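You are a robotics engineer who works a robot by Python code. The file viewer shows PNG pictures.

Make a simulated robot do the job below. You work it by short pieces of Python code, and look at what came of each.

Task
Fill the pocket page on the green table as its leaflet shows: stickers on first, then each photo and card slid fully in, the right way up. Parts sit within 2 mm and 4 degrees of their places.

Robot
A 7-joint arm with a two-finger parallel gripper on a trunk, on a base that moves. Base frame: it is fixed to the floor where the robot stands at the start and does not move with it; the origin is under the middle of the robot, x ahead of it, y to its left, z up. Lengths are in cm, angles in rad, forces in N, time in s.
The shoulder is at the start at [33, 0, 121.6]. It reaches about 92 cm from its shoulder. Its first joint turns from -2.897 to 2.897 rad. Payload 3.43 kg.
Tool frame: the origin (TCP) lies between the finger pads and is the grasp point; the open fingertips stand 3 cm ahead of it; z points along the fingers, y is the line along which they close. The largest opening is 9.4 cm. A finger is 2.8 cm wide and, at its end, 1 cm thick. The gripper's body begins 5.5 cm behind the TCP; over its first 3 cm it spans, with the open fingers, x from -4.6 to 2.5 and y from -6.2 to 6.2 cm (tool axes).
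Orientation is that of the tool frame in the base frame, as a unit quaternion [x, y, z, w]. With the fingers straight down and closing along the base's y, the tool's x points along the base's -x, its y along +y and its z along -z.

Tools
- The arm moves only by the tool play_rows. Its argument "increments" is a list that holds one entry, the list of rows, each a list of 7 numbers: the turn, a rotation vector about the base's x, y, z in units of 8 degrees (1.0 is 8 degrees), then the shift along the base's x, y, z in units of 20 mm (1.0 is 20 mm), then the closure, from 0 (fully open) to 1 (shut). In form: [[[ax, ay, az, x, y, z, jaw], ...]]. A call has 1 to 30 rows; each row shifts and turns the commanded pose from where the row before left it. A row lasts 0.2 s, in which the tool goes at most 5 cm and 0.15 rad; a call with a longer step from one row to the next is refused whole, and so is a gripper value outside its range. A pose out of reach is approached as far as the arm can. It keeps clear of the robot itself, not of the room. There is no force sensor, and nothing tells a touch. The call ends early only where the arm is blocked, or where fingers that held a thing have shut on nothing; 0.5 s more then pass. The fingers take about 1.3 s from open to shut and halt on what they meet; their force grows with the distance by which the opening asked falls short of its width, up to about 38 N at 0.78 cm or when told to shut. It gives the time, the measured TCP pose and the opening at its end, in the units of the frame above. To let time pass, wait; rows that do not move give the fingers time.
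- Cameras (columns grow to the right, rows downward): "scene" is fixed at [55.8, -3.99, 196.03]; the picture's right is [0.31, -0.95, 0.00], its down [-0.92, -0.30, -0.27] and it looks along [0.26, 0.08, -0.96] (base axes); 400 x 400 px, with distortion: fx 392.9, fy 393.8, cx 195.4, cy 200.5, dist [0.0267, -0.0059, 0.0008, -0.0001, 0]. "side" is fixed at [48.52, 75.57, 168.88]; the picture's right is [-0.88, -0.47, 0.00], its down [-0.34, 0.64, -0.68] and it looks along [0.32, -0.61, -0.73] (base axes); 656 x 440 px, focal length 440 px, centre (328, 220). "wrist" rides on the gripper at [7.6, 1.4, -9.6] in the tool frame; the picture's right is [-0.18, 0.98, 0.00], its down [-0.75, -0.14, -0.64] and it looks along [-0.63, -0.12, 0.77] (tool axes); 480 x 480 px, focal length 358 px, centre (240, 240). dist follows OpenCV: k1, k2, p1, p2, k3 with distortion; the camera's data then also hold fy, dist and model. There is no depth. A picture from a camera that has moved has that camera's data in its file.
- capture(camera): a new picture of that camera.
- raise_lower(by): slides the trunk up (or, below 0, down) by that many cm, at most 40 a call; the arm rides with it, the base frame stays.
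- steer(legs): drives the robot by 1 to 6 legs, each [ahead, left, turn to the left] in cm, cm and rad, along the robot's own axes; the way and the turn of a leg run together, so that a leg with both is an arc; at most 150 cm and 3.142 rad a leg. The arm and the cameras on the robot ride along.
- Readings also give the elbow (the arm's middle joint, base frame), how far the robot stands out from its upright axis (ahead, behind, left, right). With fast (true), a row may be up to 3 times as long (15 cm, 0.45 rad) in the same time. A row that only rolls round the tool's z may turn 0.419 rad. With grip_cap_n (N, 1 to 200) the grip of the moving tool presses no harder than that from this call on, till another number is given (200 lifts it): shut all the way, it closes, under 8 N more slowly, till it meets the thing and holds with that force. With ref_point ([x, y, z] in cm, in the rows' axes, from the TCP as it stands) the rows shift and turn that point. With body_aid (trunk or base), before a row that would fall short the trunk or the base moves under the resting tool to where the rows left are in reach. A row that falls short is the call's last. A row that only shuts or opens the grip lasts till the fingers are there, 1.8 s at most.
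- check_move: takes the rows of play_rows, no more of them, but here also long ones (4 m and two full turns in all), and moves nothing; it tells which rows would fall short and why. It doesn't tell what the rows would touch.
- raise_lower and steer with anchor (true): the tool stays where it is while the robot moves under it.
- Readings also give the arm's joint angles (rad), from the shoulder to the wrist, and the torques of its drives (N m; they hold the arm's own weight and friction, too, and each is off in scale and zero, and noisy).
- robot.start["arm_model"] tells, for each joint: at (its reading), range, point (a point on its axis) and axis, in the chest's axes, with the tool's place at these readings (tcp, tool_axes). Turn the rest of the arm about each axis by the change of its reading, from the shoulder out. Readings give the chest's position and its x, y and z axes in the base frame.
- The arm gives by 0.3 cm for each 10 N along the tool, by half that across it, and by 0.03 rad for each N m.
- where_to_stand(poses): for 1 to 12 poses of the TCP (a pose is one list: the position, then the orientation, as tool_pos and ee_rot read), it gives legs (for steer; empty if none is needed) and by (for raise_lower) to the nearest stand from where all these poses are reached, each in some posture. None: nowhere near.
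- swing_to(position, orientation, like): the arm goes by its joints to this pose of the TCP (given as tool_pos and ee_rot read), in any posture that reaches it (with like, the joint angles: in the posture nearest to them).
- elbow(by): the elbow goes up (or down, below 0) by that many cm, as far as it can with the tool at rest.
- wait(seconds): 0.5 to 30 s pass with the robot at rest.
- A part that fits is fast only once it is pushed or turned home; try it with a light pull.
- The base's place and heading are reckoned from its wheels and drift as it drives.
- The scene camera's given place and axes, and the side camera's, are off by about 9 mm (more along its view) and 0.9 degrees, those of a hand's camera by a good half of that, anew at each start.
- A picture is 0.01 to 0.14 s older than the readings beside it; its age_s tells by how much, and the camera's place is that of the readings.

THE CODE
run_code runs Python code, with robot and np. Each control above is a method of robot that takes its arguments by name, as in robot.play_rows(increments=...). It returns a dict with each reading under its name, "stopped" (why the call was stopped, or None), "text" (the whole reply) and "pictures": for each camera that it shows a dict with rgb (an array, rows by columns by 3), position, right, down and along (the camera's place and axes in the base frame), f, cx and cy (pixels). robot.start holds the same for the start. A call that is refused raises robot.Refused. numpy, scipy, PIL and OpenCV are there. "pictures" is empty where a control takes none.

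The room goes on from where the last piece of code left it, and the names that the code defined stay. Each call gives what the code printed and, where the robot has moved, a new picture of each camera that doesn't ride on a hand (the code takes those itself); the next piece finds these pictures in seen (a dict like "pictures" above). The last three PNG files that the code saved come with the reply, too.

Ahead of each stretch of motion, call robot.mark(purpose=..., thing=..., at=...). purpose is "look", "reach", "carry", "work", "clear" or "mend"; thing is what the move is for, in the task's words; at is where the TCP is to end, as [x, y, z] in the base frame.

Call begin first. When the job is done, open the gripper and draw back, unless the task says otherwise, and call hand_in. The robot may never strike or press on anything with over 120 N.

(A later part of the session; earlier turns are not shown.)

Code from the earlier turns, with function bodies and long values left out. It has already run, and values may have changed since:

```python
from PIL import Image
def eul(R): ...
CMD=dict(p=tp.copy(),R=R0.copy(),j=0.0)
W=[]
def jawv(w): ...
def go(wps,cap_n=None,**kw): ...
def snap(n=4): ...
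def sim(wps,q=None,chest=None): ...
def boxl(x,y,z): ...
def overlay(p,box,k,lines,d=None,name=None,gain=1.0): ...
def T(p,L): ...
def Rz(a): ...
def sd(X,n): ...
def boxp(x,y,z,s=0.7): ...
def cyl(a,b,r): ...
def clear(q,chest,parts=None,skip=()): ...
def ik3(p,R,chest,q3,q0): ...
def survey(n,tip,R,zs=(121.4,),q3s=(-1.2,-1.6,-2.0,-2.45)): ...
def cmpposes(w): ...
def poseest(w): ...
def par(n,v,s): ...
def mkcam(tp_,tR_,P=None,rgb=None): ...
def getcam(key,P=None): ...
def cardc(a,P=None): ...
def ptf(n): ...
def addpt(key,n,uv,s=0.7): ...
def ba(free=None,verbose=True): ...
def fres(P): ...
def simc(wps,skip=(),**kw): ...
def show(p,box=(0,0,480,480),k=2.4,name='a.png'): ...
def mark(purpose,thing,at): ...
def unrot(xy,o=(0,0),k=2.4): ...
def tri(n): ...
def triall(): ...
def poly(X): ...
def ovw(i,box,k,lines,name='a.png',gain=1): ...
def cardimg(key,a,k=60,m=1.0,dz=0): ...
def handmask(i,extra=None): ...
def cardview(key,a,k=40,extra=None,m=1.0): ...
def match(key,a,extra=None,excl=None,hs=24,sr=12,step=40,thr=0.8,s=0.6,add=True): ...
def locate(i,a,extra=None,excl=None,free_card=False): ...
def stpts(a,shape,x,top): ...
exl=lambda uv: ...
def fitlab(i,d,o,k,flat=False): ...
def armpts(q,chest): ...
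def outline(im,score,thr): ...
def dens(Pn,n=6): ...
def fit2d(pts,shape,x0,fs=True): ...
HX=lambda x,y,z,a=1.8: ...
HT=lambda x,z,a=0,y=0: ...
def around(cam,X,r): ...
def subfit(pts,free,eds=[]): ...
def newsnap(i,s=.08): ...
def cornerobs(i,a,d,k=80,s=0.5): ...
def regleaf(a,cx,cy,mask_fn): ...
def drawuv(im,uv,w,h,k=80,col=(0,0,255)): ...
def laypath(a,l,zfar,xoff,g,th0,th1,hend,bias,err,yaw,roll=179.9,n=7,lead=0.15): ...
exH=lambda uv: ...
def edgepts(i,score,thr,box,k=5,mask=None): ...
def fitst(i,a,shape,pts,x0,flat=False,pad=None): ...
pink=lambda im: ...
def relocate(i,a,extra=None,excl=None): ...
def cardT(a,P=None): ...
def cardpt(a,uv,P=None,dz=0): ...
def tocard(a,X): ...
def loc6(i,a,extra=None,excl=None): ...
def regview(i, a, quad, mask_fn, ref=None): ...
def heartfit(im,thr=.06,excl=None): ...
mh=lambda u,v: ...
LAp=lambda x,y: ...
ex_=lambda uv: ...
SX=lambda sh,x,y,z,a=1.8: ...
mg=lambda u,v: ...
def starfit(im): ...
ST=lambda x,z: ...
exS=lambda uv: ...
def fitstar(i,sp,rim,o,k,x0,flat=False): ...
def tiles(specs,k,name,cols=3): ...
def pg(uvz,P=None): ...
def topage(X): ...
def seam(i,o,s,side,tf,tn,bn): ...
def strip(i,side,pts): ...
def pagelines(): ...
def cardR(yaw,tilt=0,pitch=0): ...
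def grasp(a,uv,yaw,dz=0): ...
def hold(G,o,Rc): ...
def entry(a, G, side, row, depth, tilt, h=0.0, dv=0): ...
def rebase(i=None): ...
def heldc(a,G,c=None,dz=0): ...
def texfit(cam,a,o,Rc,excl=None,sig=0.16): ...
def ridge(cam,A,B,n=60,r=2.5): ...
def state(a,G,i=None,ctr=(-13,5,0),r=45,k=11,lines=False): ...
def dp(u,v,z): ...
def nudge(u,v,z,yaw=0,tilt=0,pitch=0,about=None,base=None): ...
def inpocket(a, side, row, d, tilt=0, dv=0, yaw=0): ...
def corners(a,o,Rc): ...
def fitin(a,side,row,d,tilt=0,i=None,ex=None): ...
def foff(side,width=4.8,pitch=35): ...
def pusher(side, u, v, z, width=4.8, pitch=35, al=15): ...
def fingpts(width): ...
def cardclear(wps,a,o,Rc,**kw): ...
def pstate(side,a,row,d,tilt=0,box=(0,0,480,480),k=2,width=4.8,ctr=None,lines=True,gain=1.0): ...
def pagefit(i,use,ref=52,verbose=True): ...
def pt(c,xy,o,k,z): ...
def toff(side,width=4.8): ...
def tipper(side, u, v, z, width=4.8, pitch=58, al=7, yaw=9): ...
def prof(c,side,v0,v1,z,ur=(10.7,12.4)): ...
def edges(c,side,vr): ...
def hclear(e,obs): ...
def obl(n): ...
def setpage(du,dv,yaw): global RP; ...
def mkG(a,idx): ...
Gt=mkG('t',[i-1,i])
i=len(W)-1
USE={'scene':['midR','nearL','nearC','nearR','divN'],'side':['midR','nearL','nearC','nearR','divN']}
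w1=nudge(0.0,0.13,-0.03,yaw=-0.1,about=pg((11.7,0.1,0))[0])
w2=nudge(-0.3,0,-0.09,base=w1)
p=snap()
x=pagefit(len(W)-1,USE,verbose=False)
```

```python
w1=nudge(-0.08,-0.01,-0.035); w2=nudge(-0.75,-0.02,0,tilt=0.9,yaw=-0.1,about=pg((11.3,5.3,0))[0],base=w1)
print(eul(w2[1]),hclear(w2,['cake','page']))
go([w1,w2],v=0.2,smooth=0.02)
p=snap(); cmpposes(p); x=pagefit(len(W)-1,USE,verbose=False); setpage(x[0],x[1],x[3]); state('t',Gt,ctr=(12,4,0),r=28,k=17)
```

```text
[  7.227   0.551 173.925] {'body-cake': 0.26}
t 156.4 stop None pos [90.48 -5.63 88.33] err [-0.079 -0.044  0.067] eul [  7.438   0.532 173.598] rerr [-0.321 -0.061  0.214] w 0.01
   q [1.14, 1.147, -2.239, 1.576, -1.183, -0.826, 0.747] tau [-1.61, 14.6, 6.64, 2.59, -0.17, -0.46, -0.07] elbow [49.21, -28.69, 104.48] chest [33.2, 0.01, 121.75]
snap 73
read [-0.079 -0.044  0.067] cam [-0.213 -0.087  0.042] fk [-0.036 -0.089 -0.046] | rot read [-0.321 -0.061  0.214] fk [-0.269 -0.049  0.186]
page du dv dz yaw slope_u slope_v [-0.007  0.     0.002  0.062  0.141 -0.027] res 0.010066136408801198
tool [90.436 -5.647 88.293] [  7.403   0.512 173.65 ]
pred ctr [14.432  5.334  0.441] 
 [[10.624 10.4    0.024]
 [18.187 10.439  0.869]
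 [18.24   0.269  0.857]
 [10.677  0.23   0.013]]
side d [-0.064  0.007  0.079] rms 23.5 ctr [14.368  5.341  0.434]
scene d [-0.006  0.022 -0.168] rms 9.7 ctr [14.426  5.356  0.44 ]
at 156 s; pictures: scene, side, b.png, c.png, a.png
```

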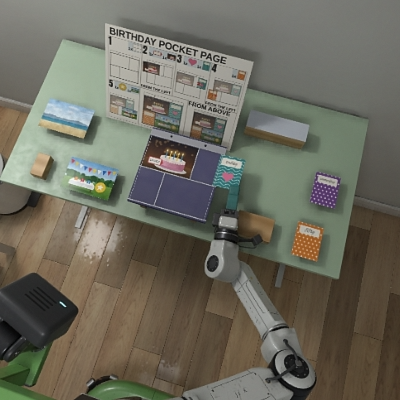

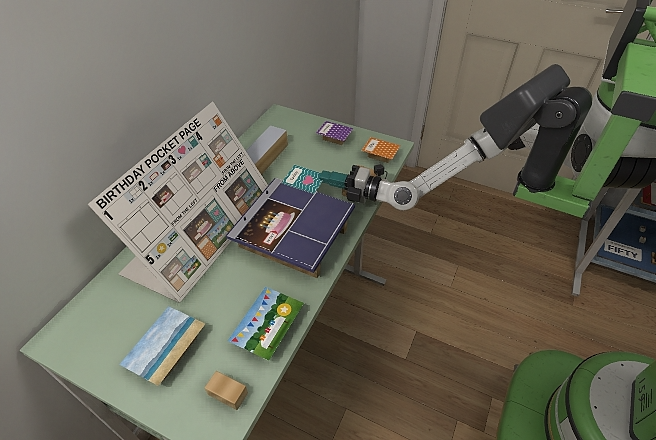

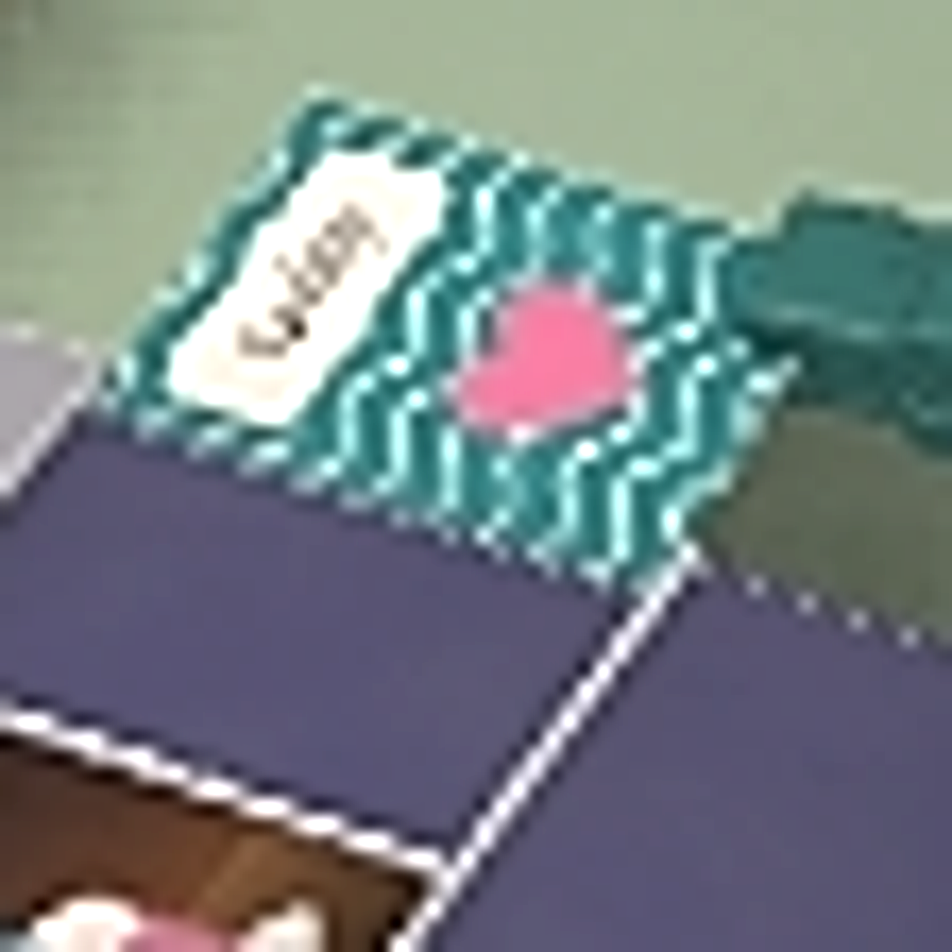

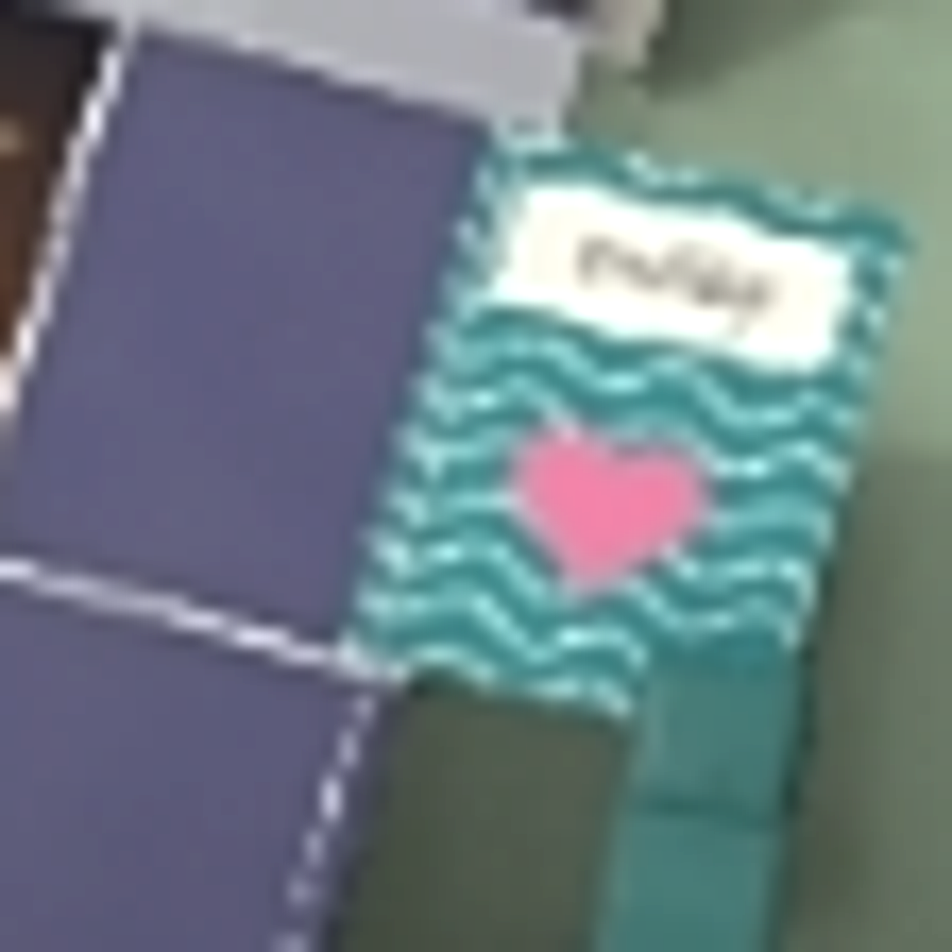

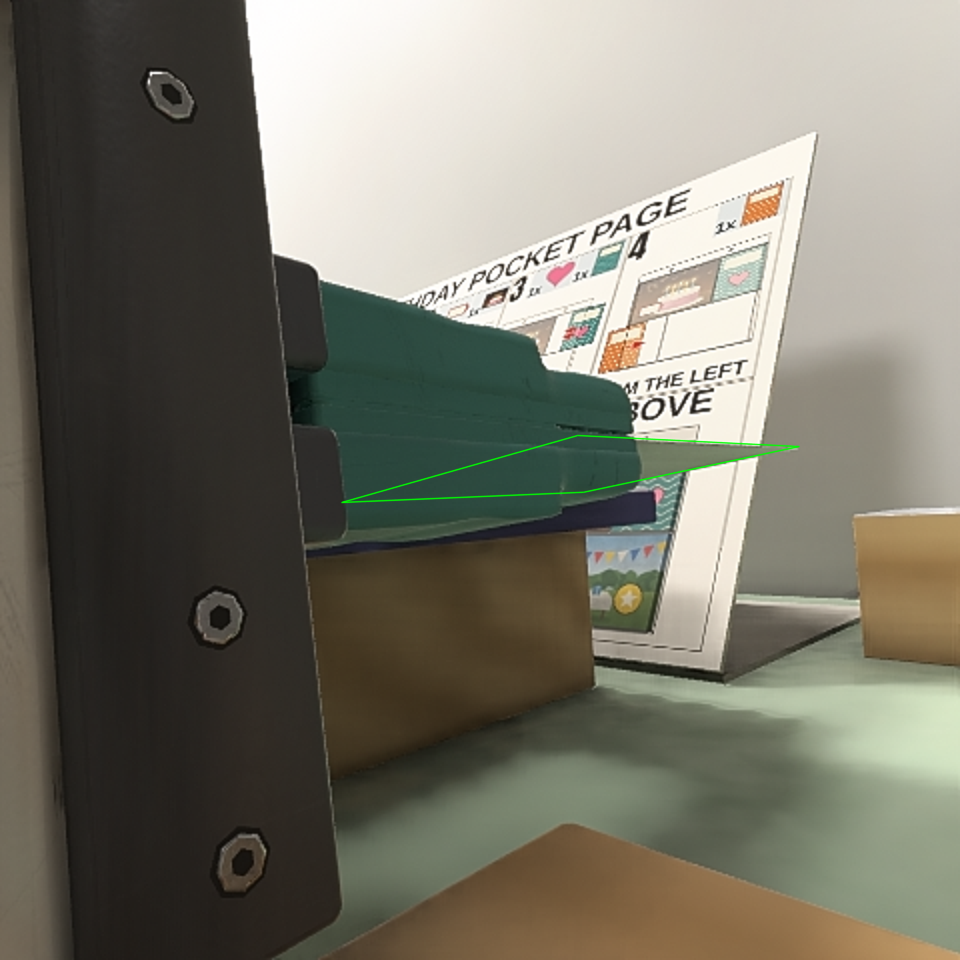

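```python
w1=nudge(-0.55,-0.02,0.02,tilt=0.7,about=pg((10.65,5.3,0))[0]); w2=nudge(-0.8,-0.01,0.01,tilt=2.3,about=pg((10.1,5.3,0))[0],base=w1)
print(hclear(w1,['cake','page']),hclear(w2,['cake','page']))
go([w1,w2],v=0.25,smooth=0.05)
p=snap(); cmpposes(p); x=pagefit(len(W)-1,{k:[n for n in v if n!='midR'] for k,v in USE.items()},verbose=False); state('t',Gt,ctr=(12,4,0),r=28,k=17)
```

```text
{'body-cake': 0.22, 'box-page': 1.05} {'body-cake': 0.82, 'box-page': 0.26, 'cam-cake': 1.19}
t 158.5 stop None pos [90.52 -4.25 87.87] err [ 0.036  0.017 -0.067] eul [  7.38    0.625 176.538] rerr [-0.416  0.302  0.135] w 0.01
   q [1.127, 1.114, -2.227, 1.578, -1.175, -0.834, 0.757] tau [-0.69, 14.18, 7.57, 2.78, -0.01, -0.7, -0.02] elbow [49.39, -27.86, 103.25] chest [33.2, 0.02, 121.75]
snap 74
read [ 0.036  0.017 -0.067] cam [-0.229 -0.061 -0.203] fk [-0.026  0.067 -0.026] | rot read [-0.416  0.302  0.135] fk [-0.325  0.074  0.156]
page du dv dz yaw slope_u slope_v [-0.008  0.001 -0.016  0.066  0.08  -0.136] res 0.0068461209080135504
tool [90.396 -4.247 87.856] [  7.369   0.465 176.61 ]
pred ctr [13.026  5.343  0.135] 
 [[ 9.206 10.411 -0.106]
 [16.802 10.445  0.348]
 [16.846  0.275  0.375]
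 [ 9.249  0.241 -0.078]]
side d [0.075 0.031 0.337] rms 24.4 ctr [13.1    5.375  0.139]
scene d [ 0.013  0.043 -0.23 ] rms 8.3 ctr [13.038  5.386  0.135]
at 159 s; pictures: scene, side, b.png, c.png, a.png
```

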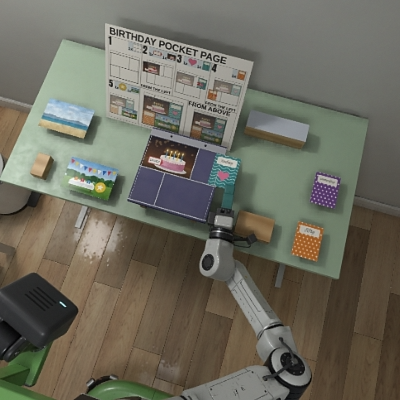

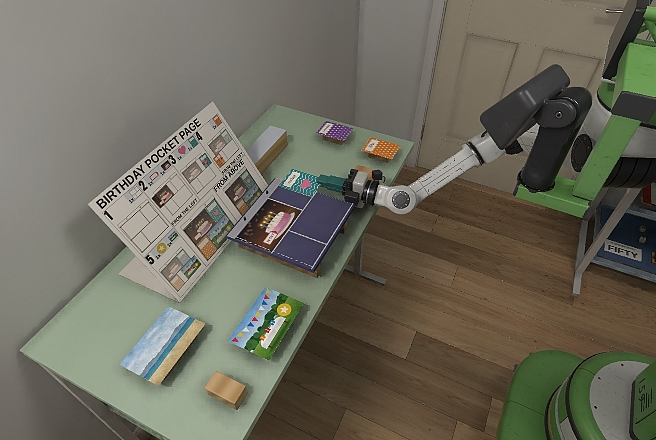

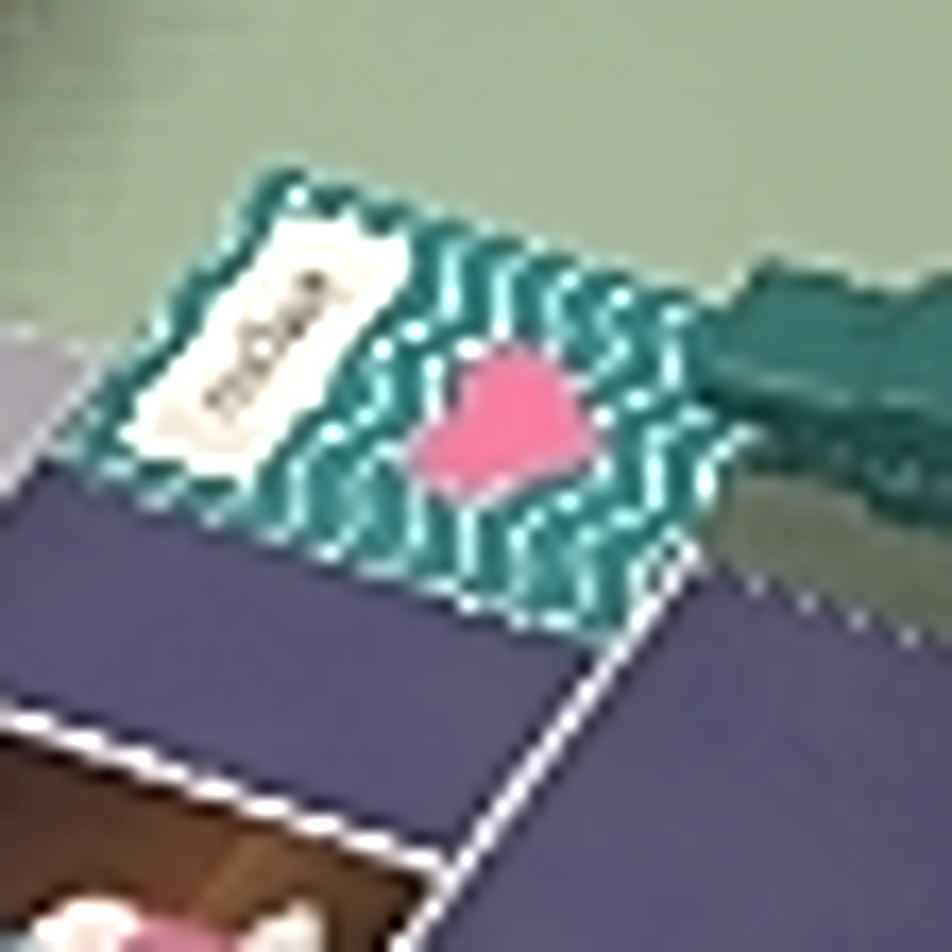

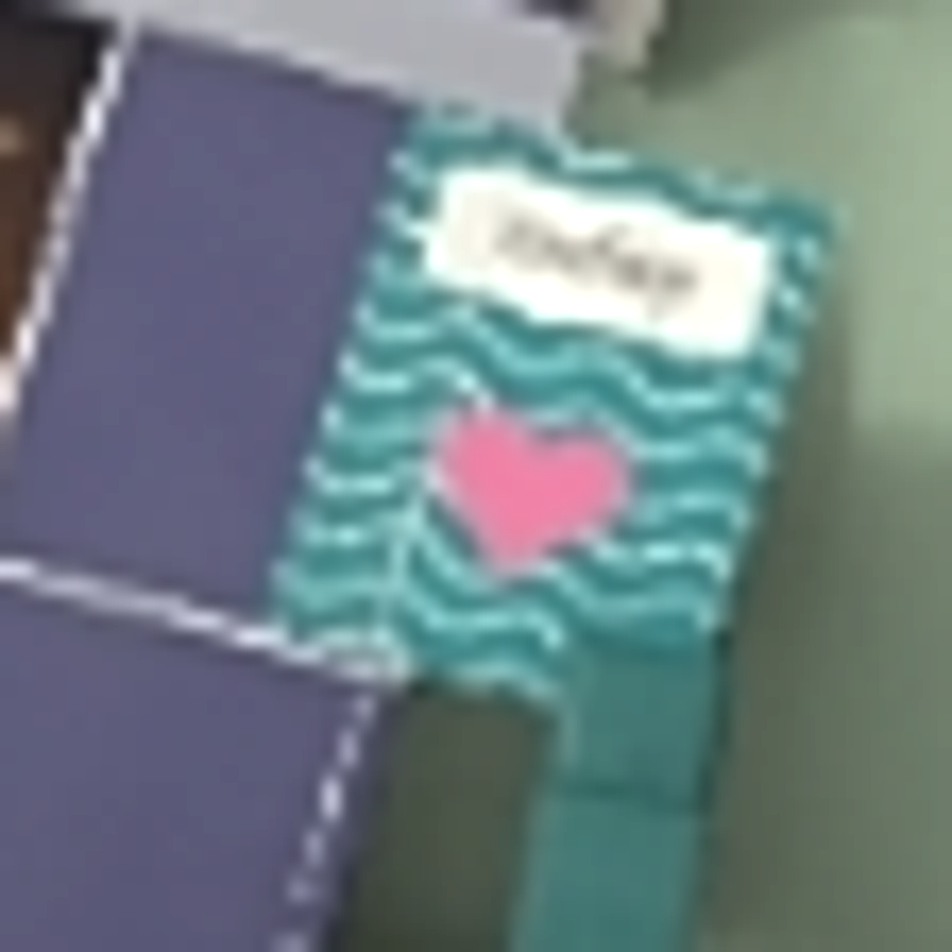

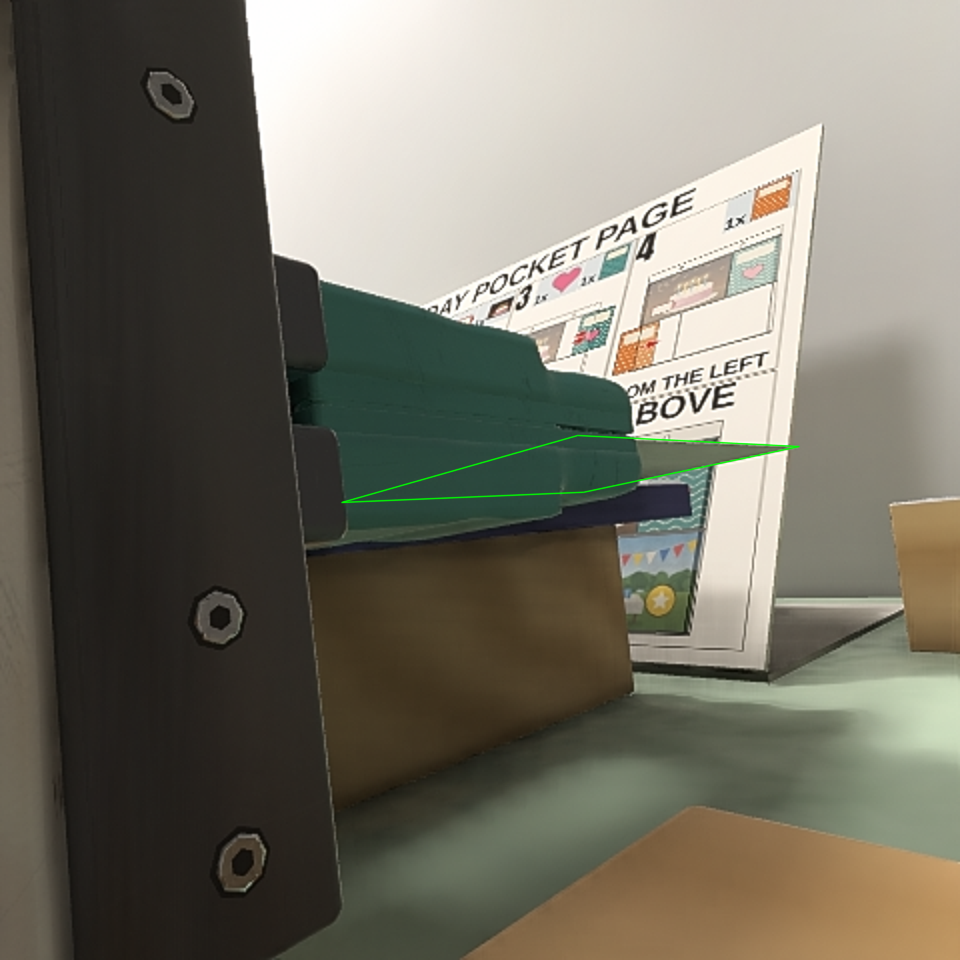

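```python
j48=jawv(4.8)
s0=pusher(1,17.5,6.3,-1.55,al=-2)
sv=dict(CMD); CMD['j']=jawv(3.2)
w1=nudge(0.3,-0.2,1.1)[:2]+(j48,); w2=nudge(3.3,-0.4,0.2,base=w1)
wps=[w1,w2,s0]; kw=dict(v=1.4,w=0.11,smooth=0.06)
simc(wps,**kw); cardclear(wps,'t',*inpocket('t',1,1,2.55,3.2),**kw); CMD.update(sv)
mark('clear','teal card',w1[0])
go([(CMD['p'],CMD['R'],jawv(3.2))],nmin=3,ease=False)
p=snap(); i=len(W)-1; pstate(1,'t',1,2.55,3.2,ctr=(12,4,0)); fitin('t',1,1,2.55,3.2,ex=lambda u,v,k:(u>0.5)&(v<-1.5))
```

```text
rows 11 qend [ 0.88  1.56 -2.28  1.69 -0.   -0.63  0.43] margin 0.29 [(0.4, ('box', 'page')), (0.8, ('body', 'cake')), (1.6, ('cam', 'cake')), (2.1, ('flange', 'page')), (2.4, ('flange', 'cake'))]
[0.79, 0.67, 0.61, 1.1, 1.36, 1.28, 1.12, 0.97, 0.82, 0.7, 0.64]
t 160.5 stop None pos [90.57 -4.25 87.85] err [ 0.086  0.017 -0.087] eul [  7.38    0.625 176.538] rerr [-0.416  0.302  0.135] w 3.18
   q [1.119, 1.126, -2.238, 1.58, -1.164, -0.846, 0.766] tau [-0.68, 15.21, 8.03, 2.67, -0.19, -0.93, 0.07] elbow [50.02, -27.79, 103.63] chest [33.2, 0.02, 121.71]
snap 75
finger [14.661  1.171 -3.174] [  7.382   0.522 176.675]
side depth 2.575 dv 0.034 yaw 0.6 rms 23.4
scene depth 2.584 dv 0.05 yaw 0.35 rms 7.9
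at 161 s; pictures: scene, side, a.png, b.png, c.png
```

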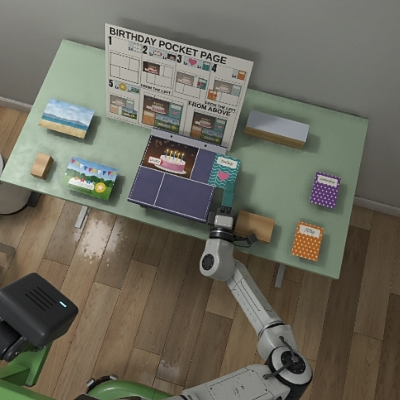

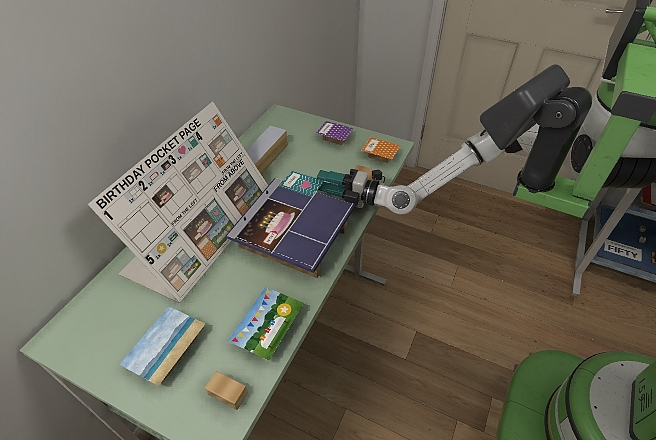

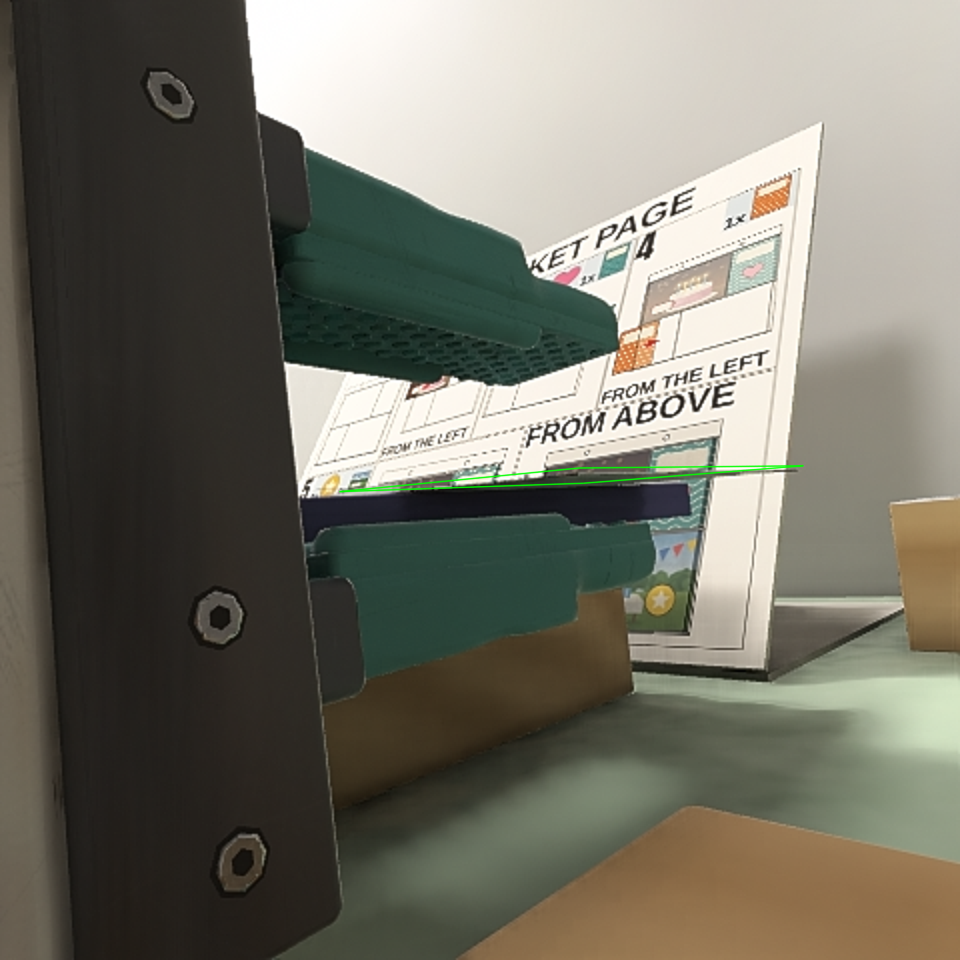

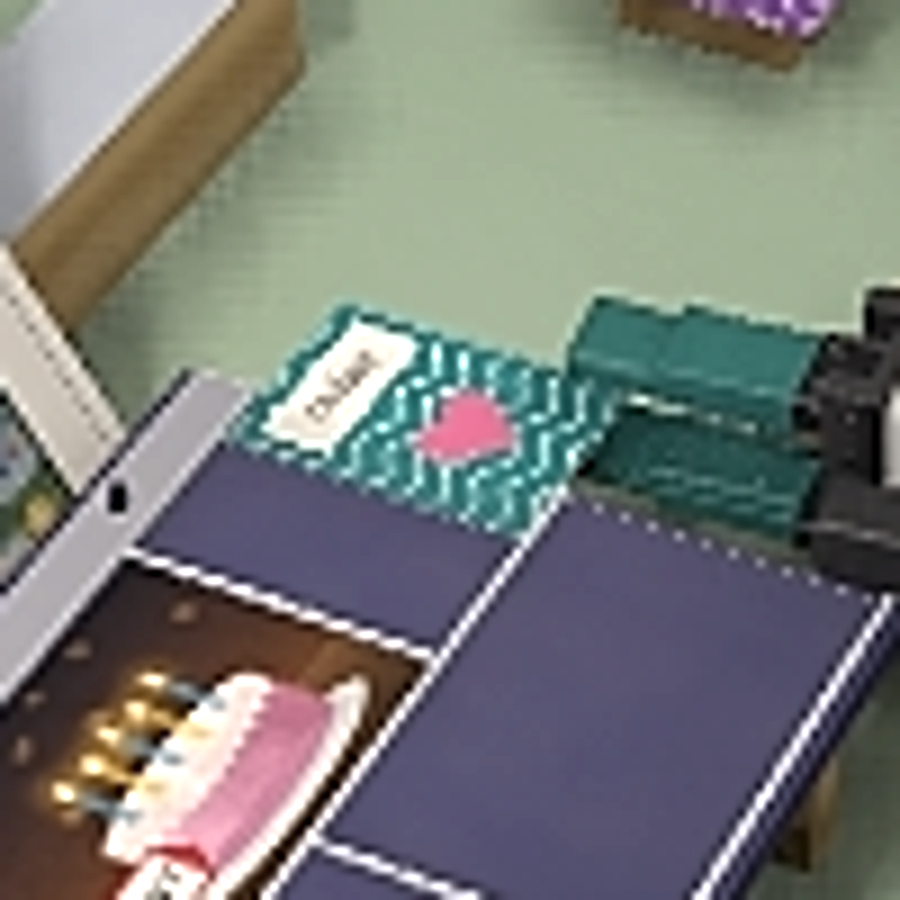

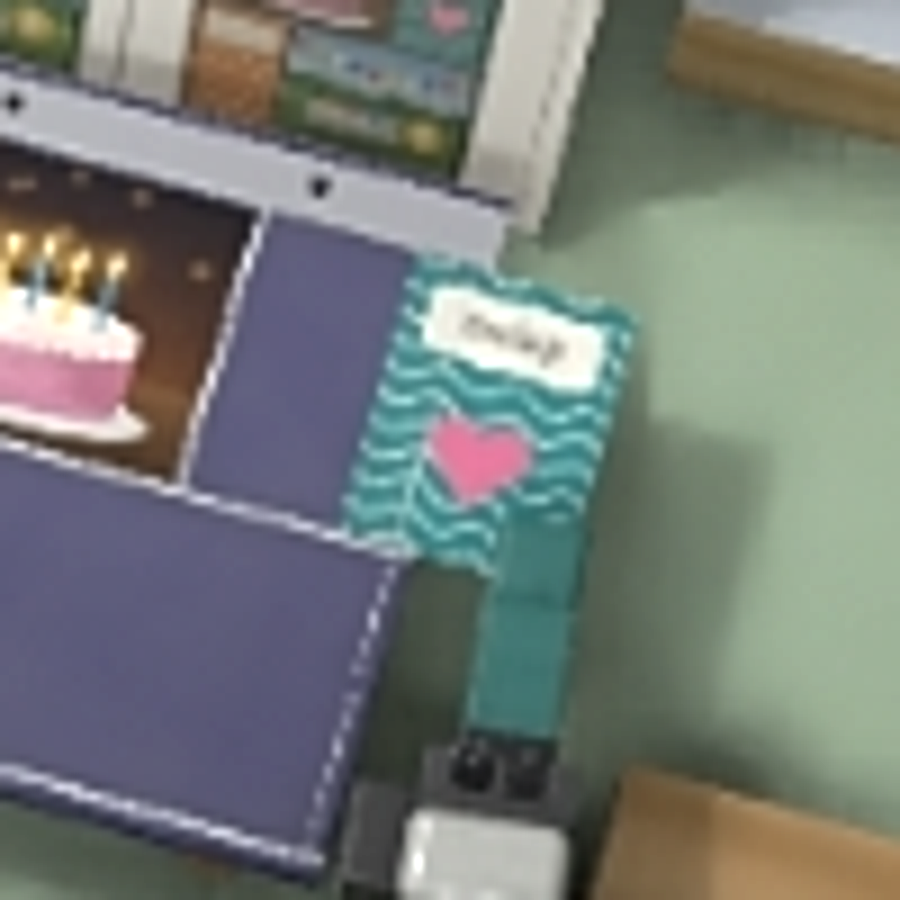

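```python
s0=pusher(1,17.5,6.7,-1.55,al=-2); wps=[w1,w2,s0]
mark('reach','teal card',s0[0])
go(wps,**kw)
p=snap(); cmpposes(p); i=len(W)-1; pstate(1,'t',1,2.58,3.2,ctr=(12,4,0)); fitin('t',1,1,2.55,3.2,ex=lambda u,v,k:(u>0.5)&(v<-1.5))
```

```text
t 163.4 stop None pos [98.29 -7.14 90.25] err [-0.042 -0.222 -0.066] eul [   3.745   34.807 -177.444] rerr [ 0.105 -0.162  0.347] w 4.8
   q [0.867, 1.578, -2.302, 1.67, -0.021, -0.606, 0.476] tau [-0.42, 20.19, 8.48, -0.58, -0.47, -0.52, 0.07] elbow [59.21, -26.64, 119.29] chest [33.12, -0.09, 121.63]
snap 76
read [-0.042 -0.222 -0.066] cam [-0.189 -0.078 -0.089] fk [ 0.027 -0.09   0.072] | rot read [ 0.105 -0.162  0.347] fk [ 0.102 -0.127  0.32 ]
finger [17.607  6.617 -1.572] [   3.74    34.837 -177.484]
side depth 2.578 dv 0.034 yaw 0.63 rms 22.6
scene depth 2.583 dv 0.048 yaw 0.34 rms 8.0
at 163 s; pictures: scene, side, a.png, b.png, c.png
```

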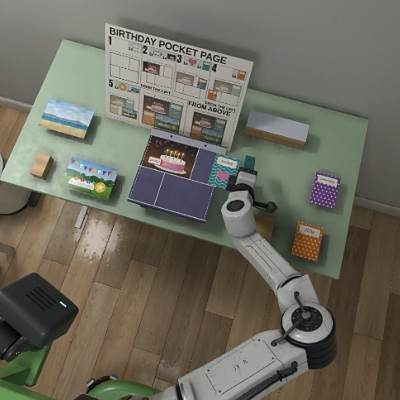

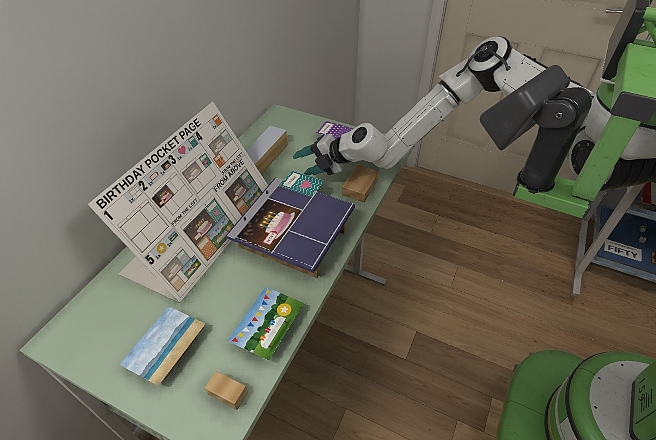

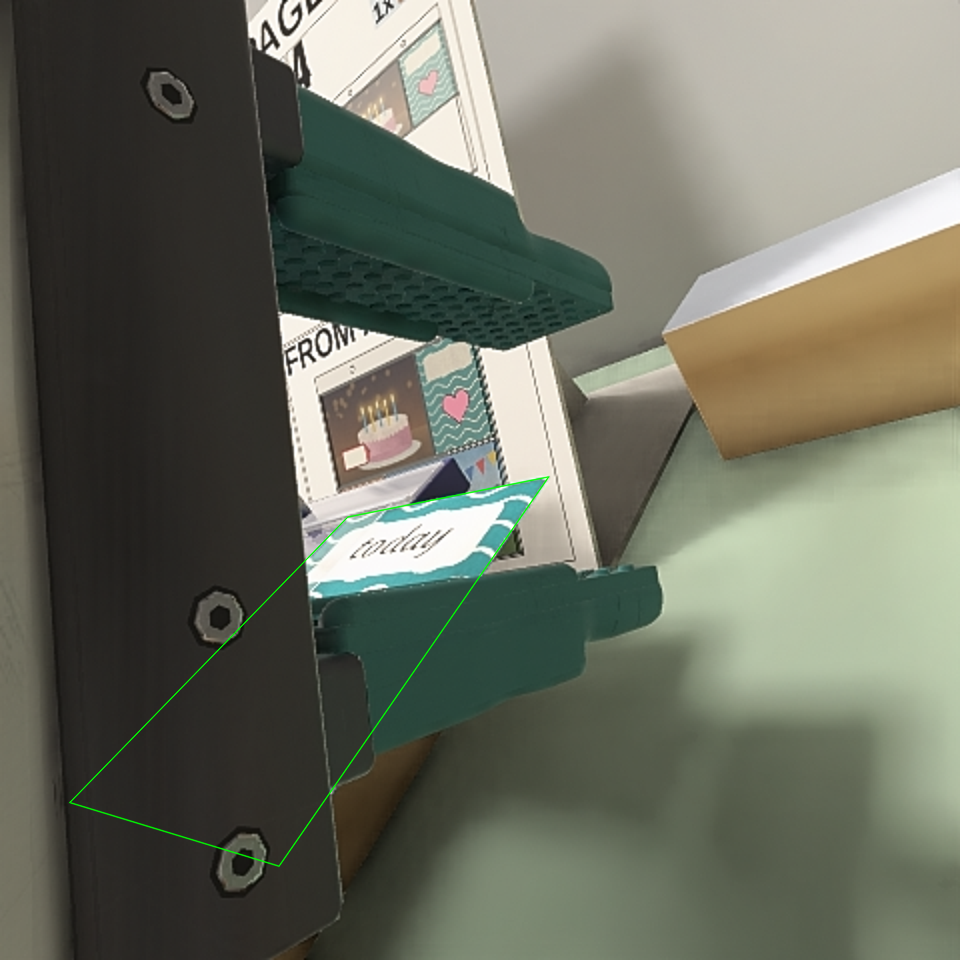

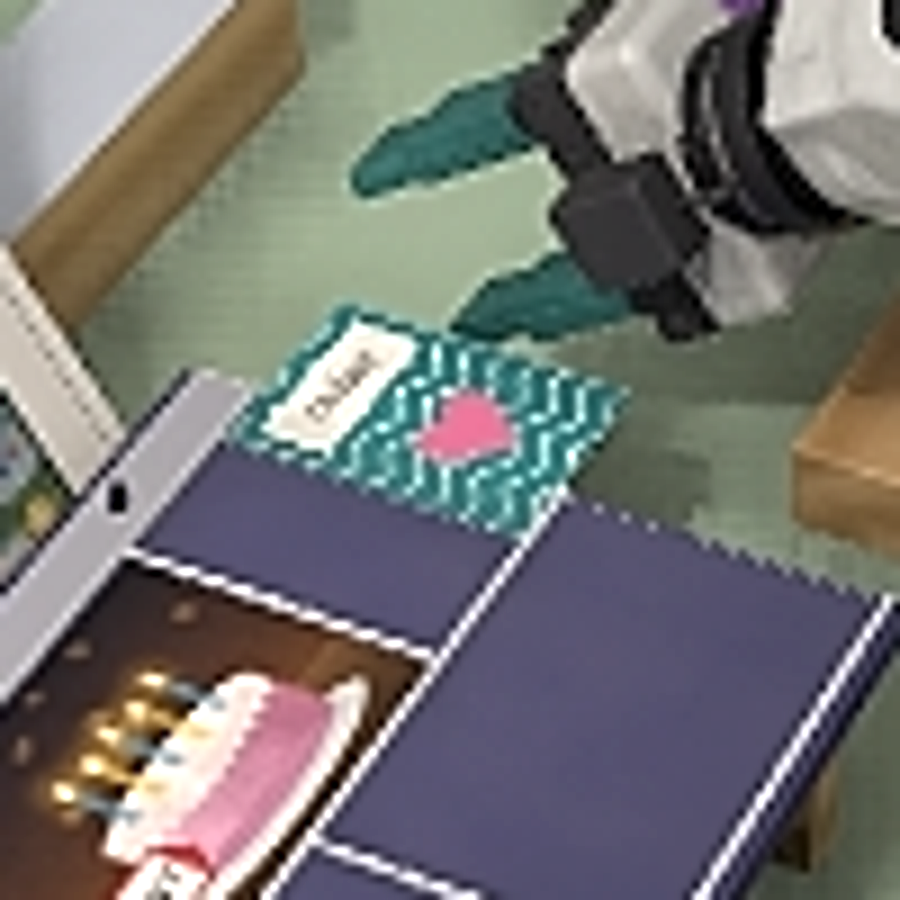

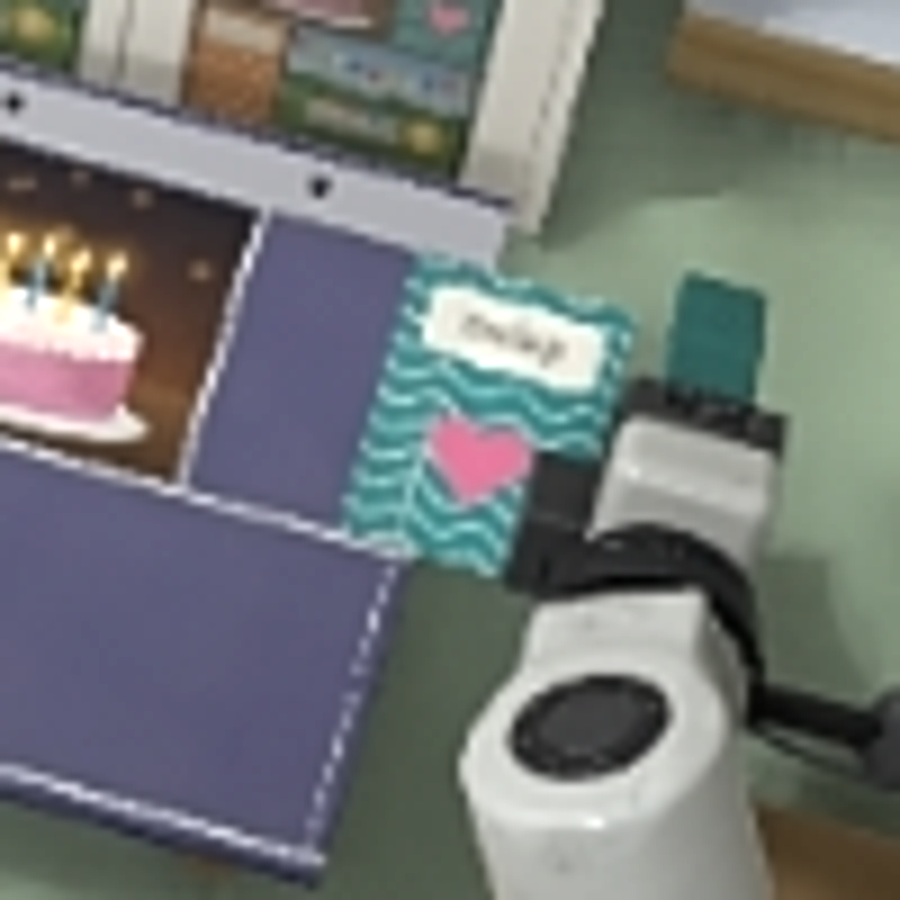

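```python
rebase()
mark('work','teal card',pusher(1,11.95,6.62,-1,al=-2)[0])
go([pusher(1,u,6.62,z,al=-2) for u,z in [(17.1,-1.57),(15.6,-1.25),(14.7,-1.17)]],v=0.45,smooth=0.05)
p=snap(); cmpposes(p); i=len(W)-1; pstate(1,'t',1,4.75,0,ctr=(10,4,0)); fitin('t',1,1,4.75,0,ex=lambda u,v,k:(u>0.5)&(v<0.5)&(k=='scene'))
USE2={k:[n for n in v if n!='midR'] for k,v in USE.items()}
x=pagefit(i,{'scene':['nearL','nearC','divN'],'side':USE2['side']},verbose=False)
```

```text
t 165.5 stop None pos [98.28 -4.09 90.72] err [0.122 0.032 0.024] eul [   3.412   35.184 -177.775] rerr [-0.189  0.198  0.204] w 4.8
   q [0.834, 1.567, -2.267, 1.714, 0.051, -0.684, 0.414] tau [-0.72, 19.24, 8.47, -1.38, -0.71, -0.35, 0.12] elbow [60.02, -25.55, 118.93] chest [33.03, -0.01, 121.45]
snap 77
read [0.122 0.032 0.024] cam [-0.16  -0.076 -0.003] fk [0.087 0.003 0.268] | rot read [-0.189  0.198  0.204] fk [-0.013  0.215  0.104]
finger [14.708  6.609 -1.068] [   3.418   35.185 -177.671]
side depth 4.751 dv 0.051 yaw -1.3 rms 21.8
scene depth 4.726 dv 0.064 yaw -1.06 rms 12.4
page du dv dz yaw slope_u slope_v [-0.033  0.009  0.001  0.018  0.015 -0.007] res 0.007038021807944215
at 166 s; pictures: scene, side, a.png, b.png, c.png
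```

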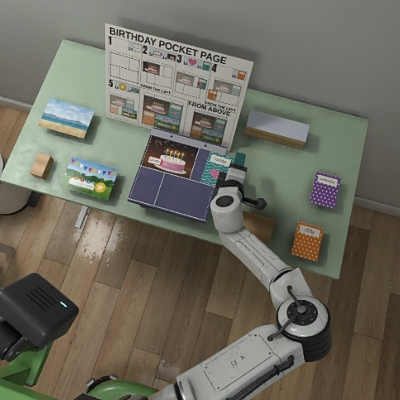

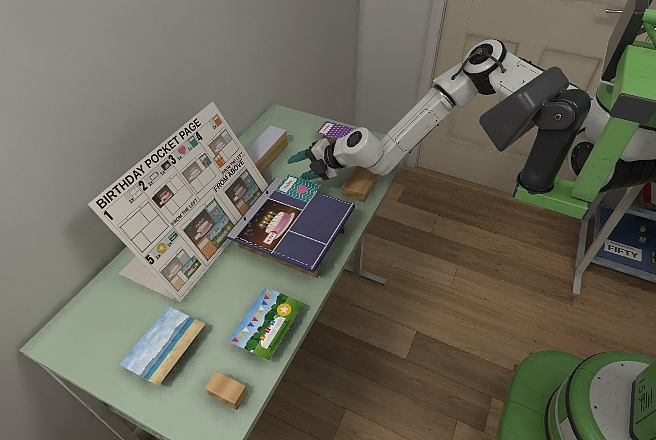

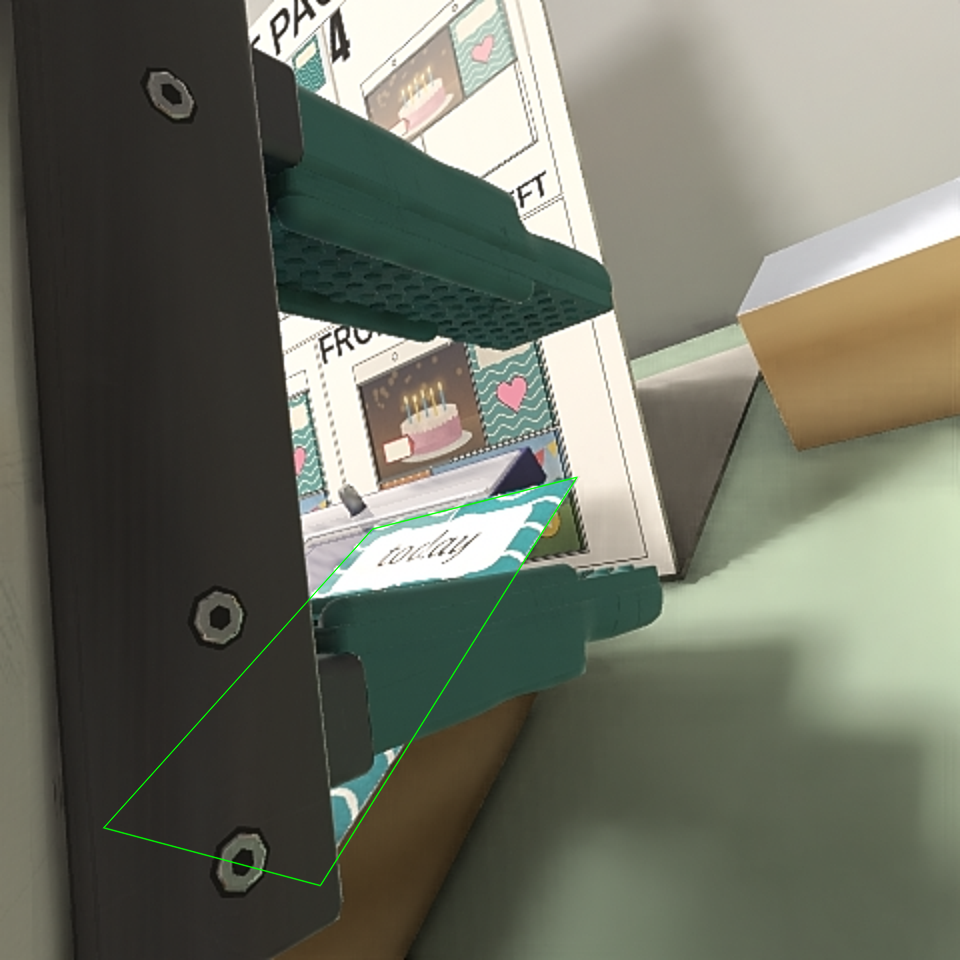

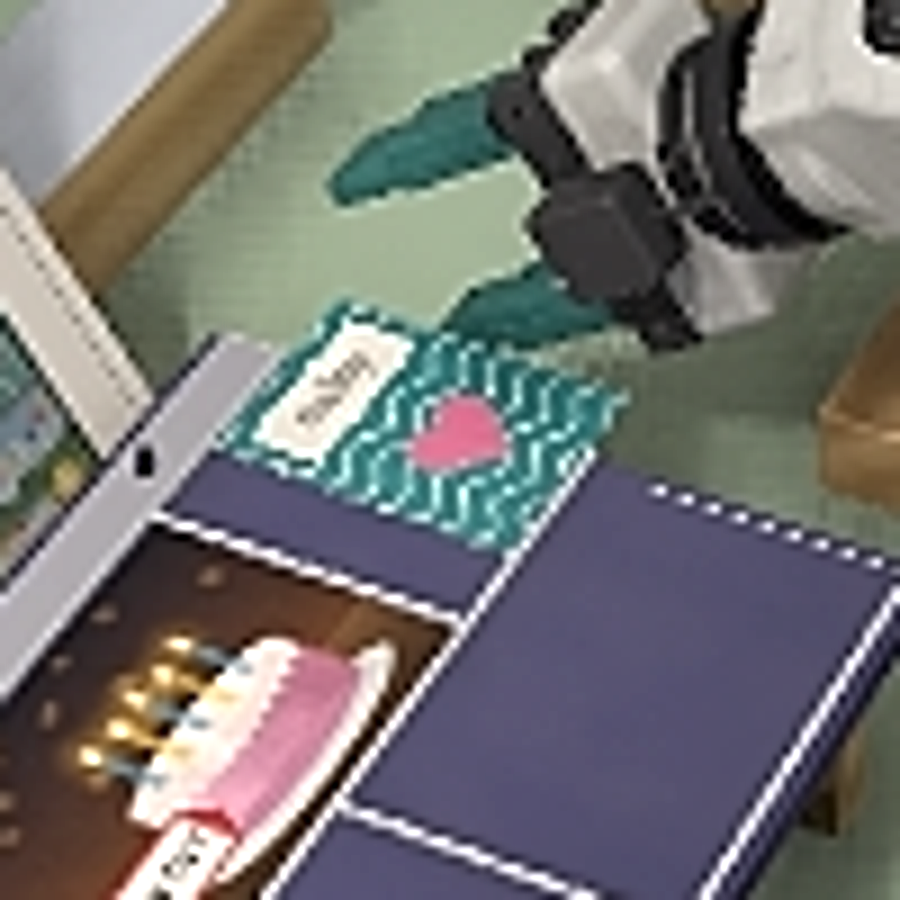

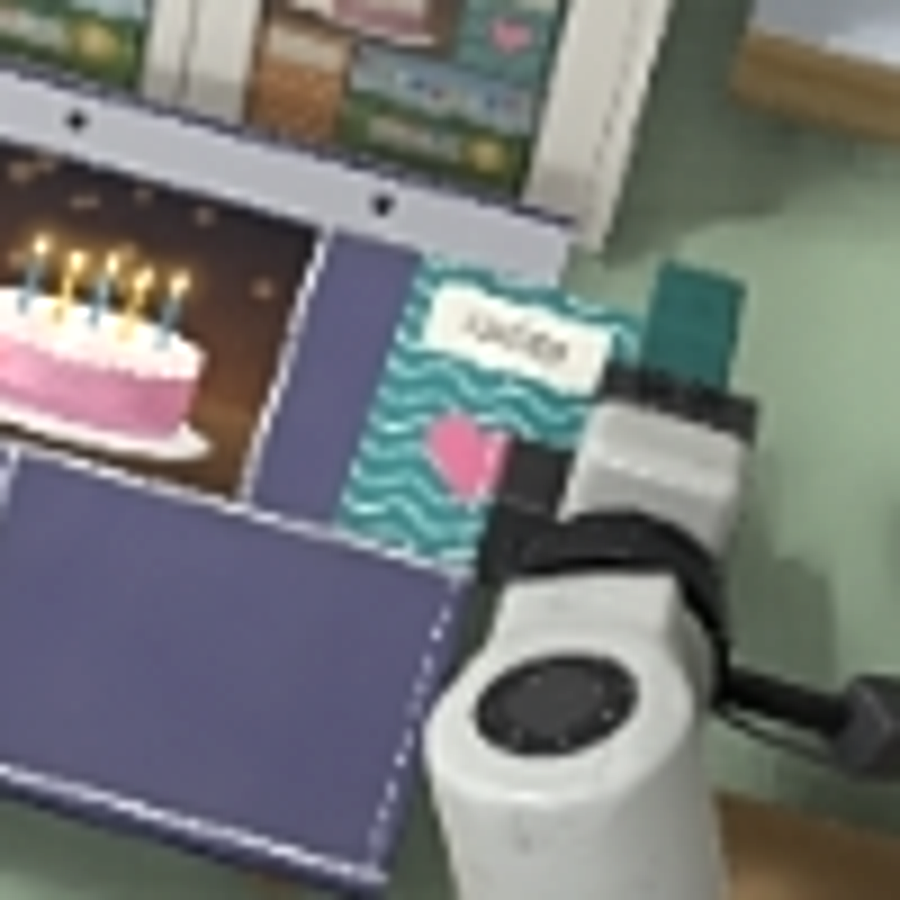

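```python
w1=nudge(-2.78,0.03,0.10)
go([w1],v=0.5)
p=snap(); cmpposes(p); i=len(W)-1
x=pagefit(i,{'scene':['nearL','nearC','divN'],'side':USE2['side']},verbose=False); setpage(x[0],x[1],x[3])
pstate(1,'t',1,7.52,0,ctr=(10,4,0),lines=False); fitin('t',1,1,7.52,0,ex=lambda u,v,k:(u>0)&(v<0.5)&(k=='scene'))
```

```text
t 167.4 stop None pos [98.18 -1.26 90.8 ] err [0.086 0.083 0.004] eul [   3.412   35.184 -177.775] rerr [-0.189  0.198  0.204] w 4.8
   q [0.785, 1.562, -2.257, 1.733, 0.082, -0.744, 0.41] tau [-0.6, 19.72, 8.78, -0.36, -0.75, -0.52, 0.02] elbow [61.06, -24.07, 118.66] chest [33.03, -0.01, 121.45]
snap 78
read [0.086 0.083 0.004] cam [-0.016  0.024  0.057] fk [0.099 0.106 0.287] | rot read [-0.189  0.198  0.204] fk [-0.074  0.245  0.142]
page du dv dz yaw slope_u slope_v [-0.033  0.01   0.002  0.022  0.008  0.006] res 0.008170958317981192
finger [11.871  6.677 -0.954] [   3.373   35.228 -177.725]
side depth 7.498 dv -0.046 yaw 0.8 rms 21.4
scene depth 7.443 dv -0.036 yaw 0.85 rms 7.8
at 167 s; pictures: scene, side, a.png, b.png, c.png
```

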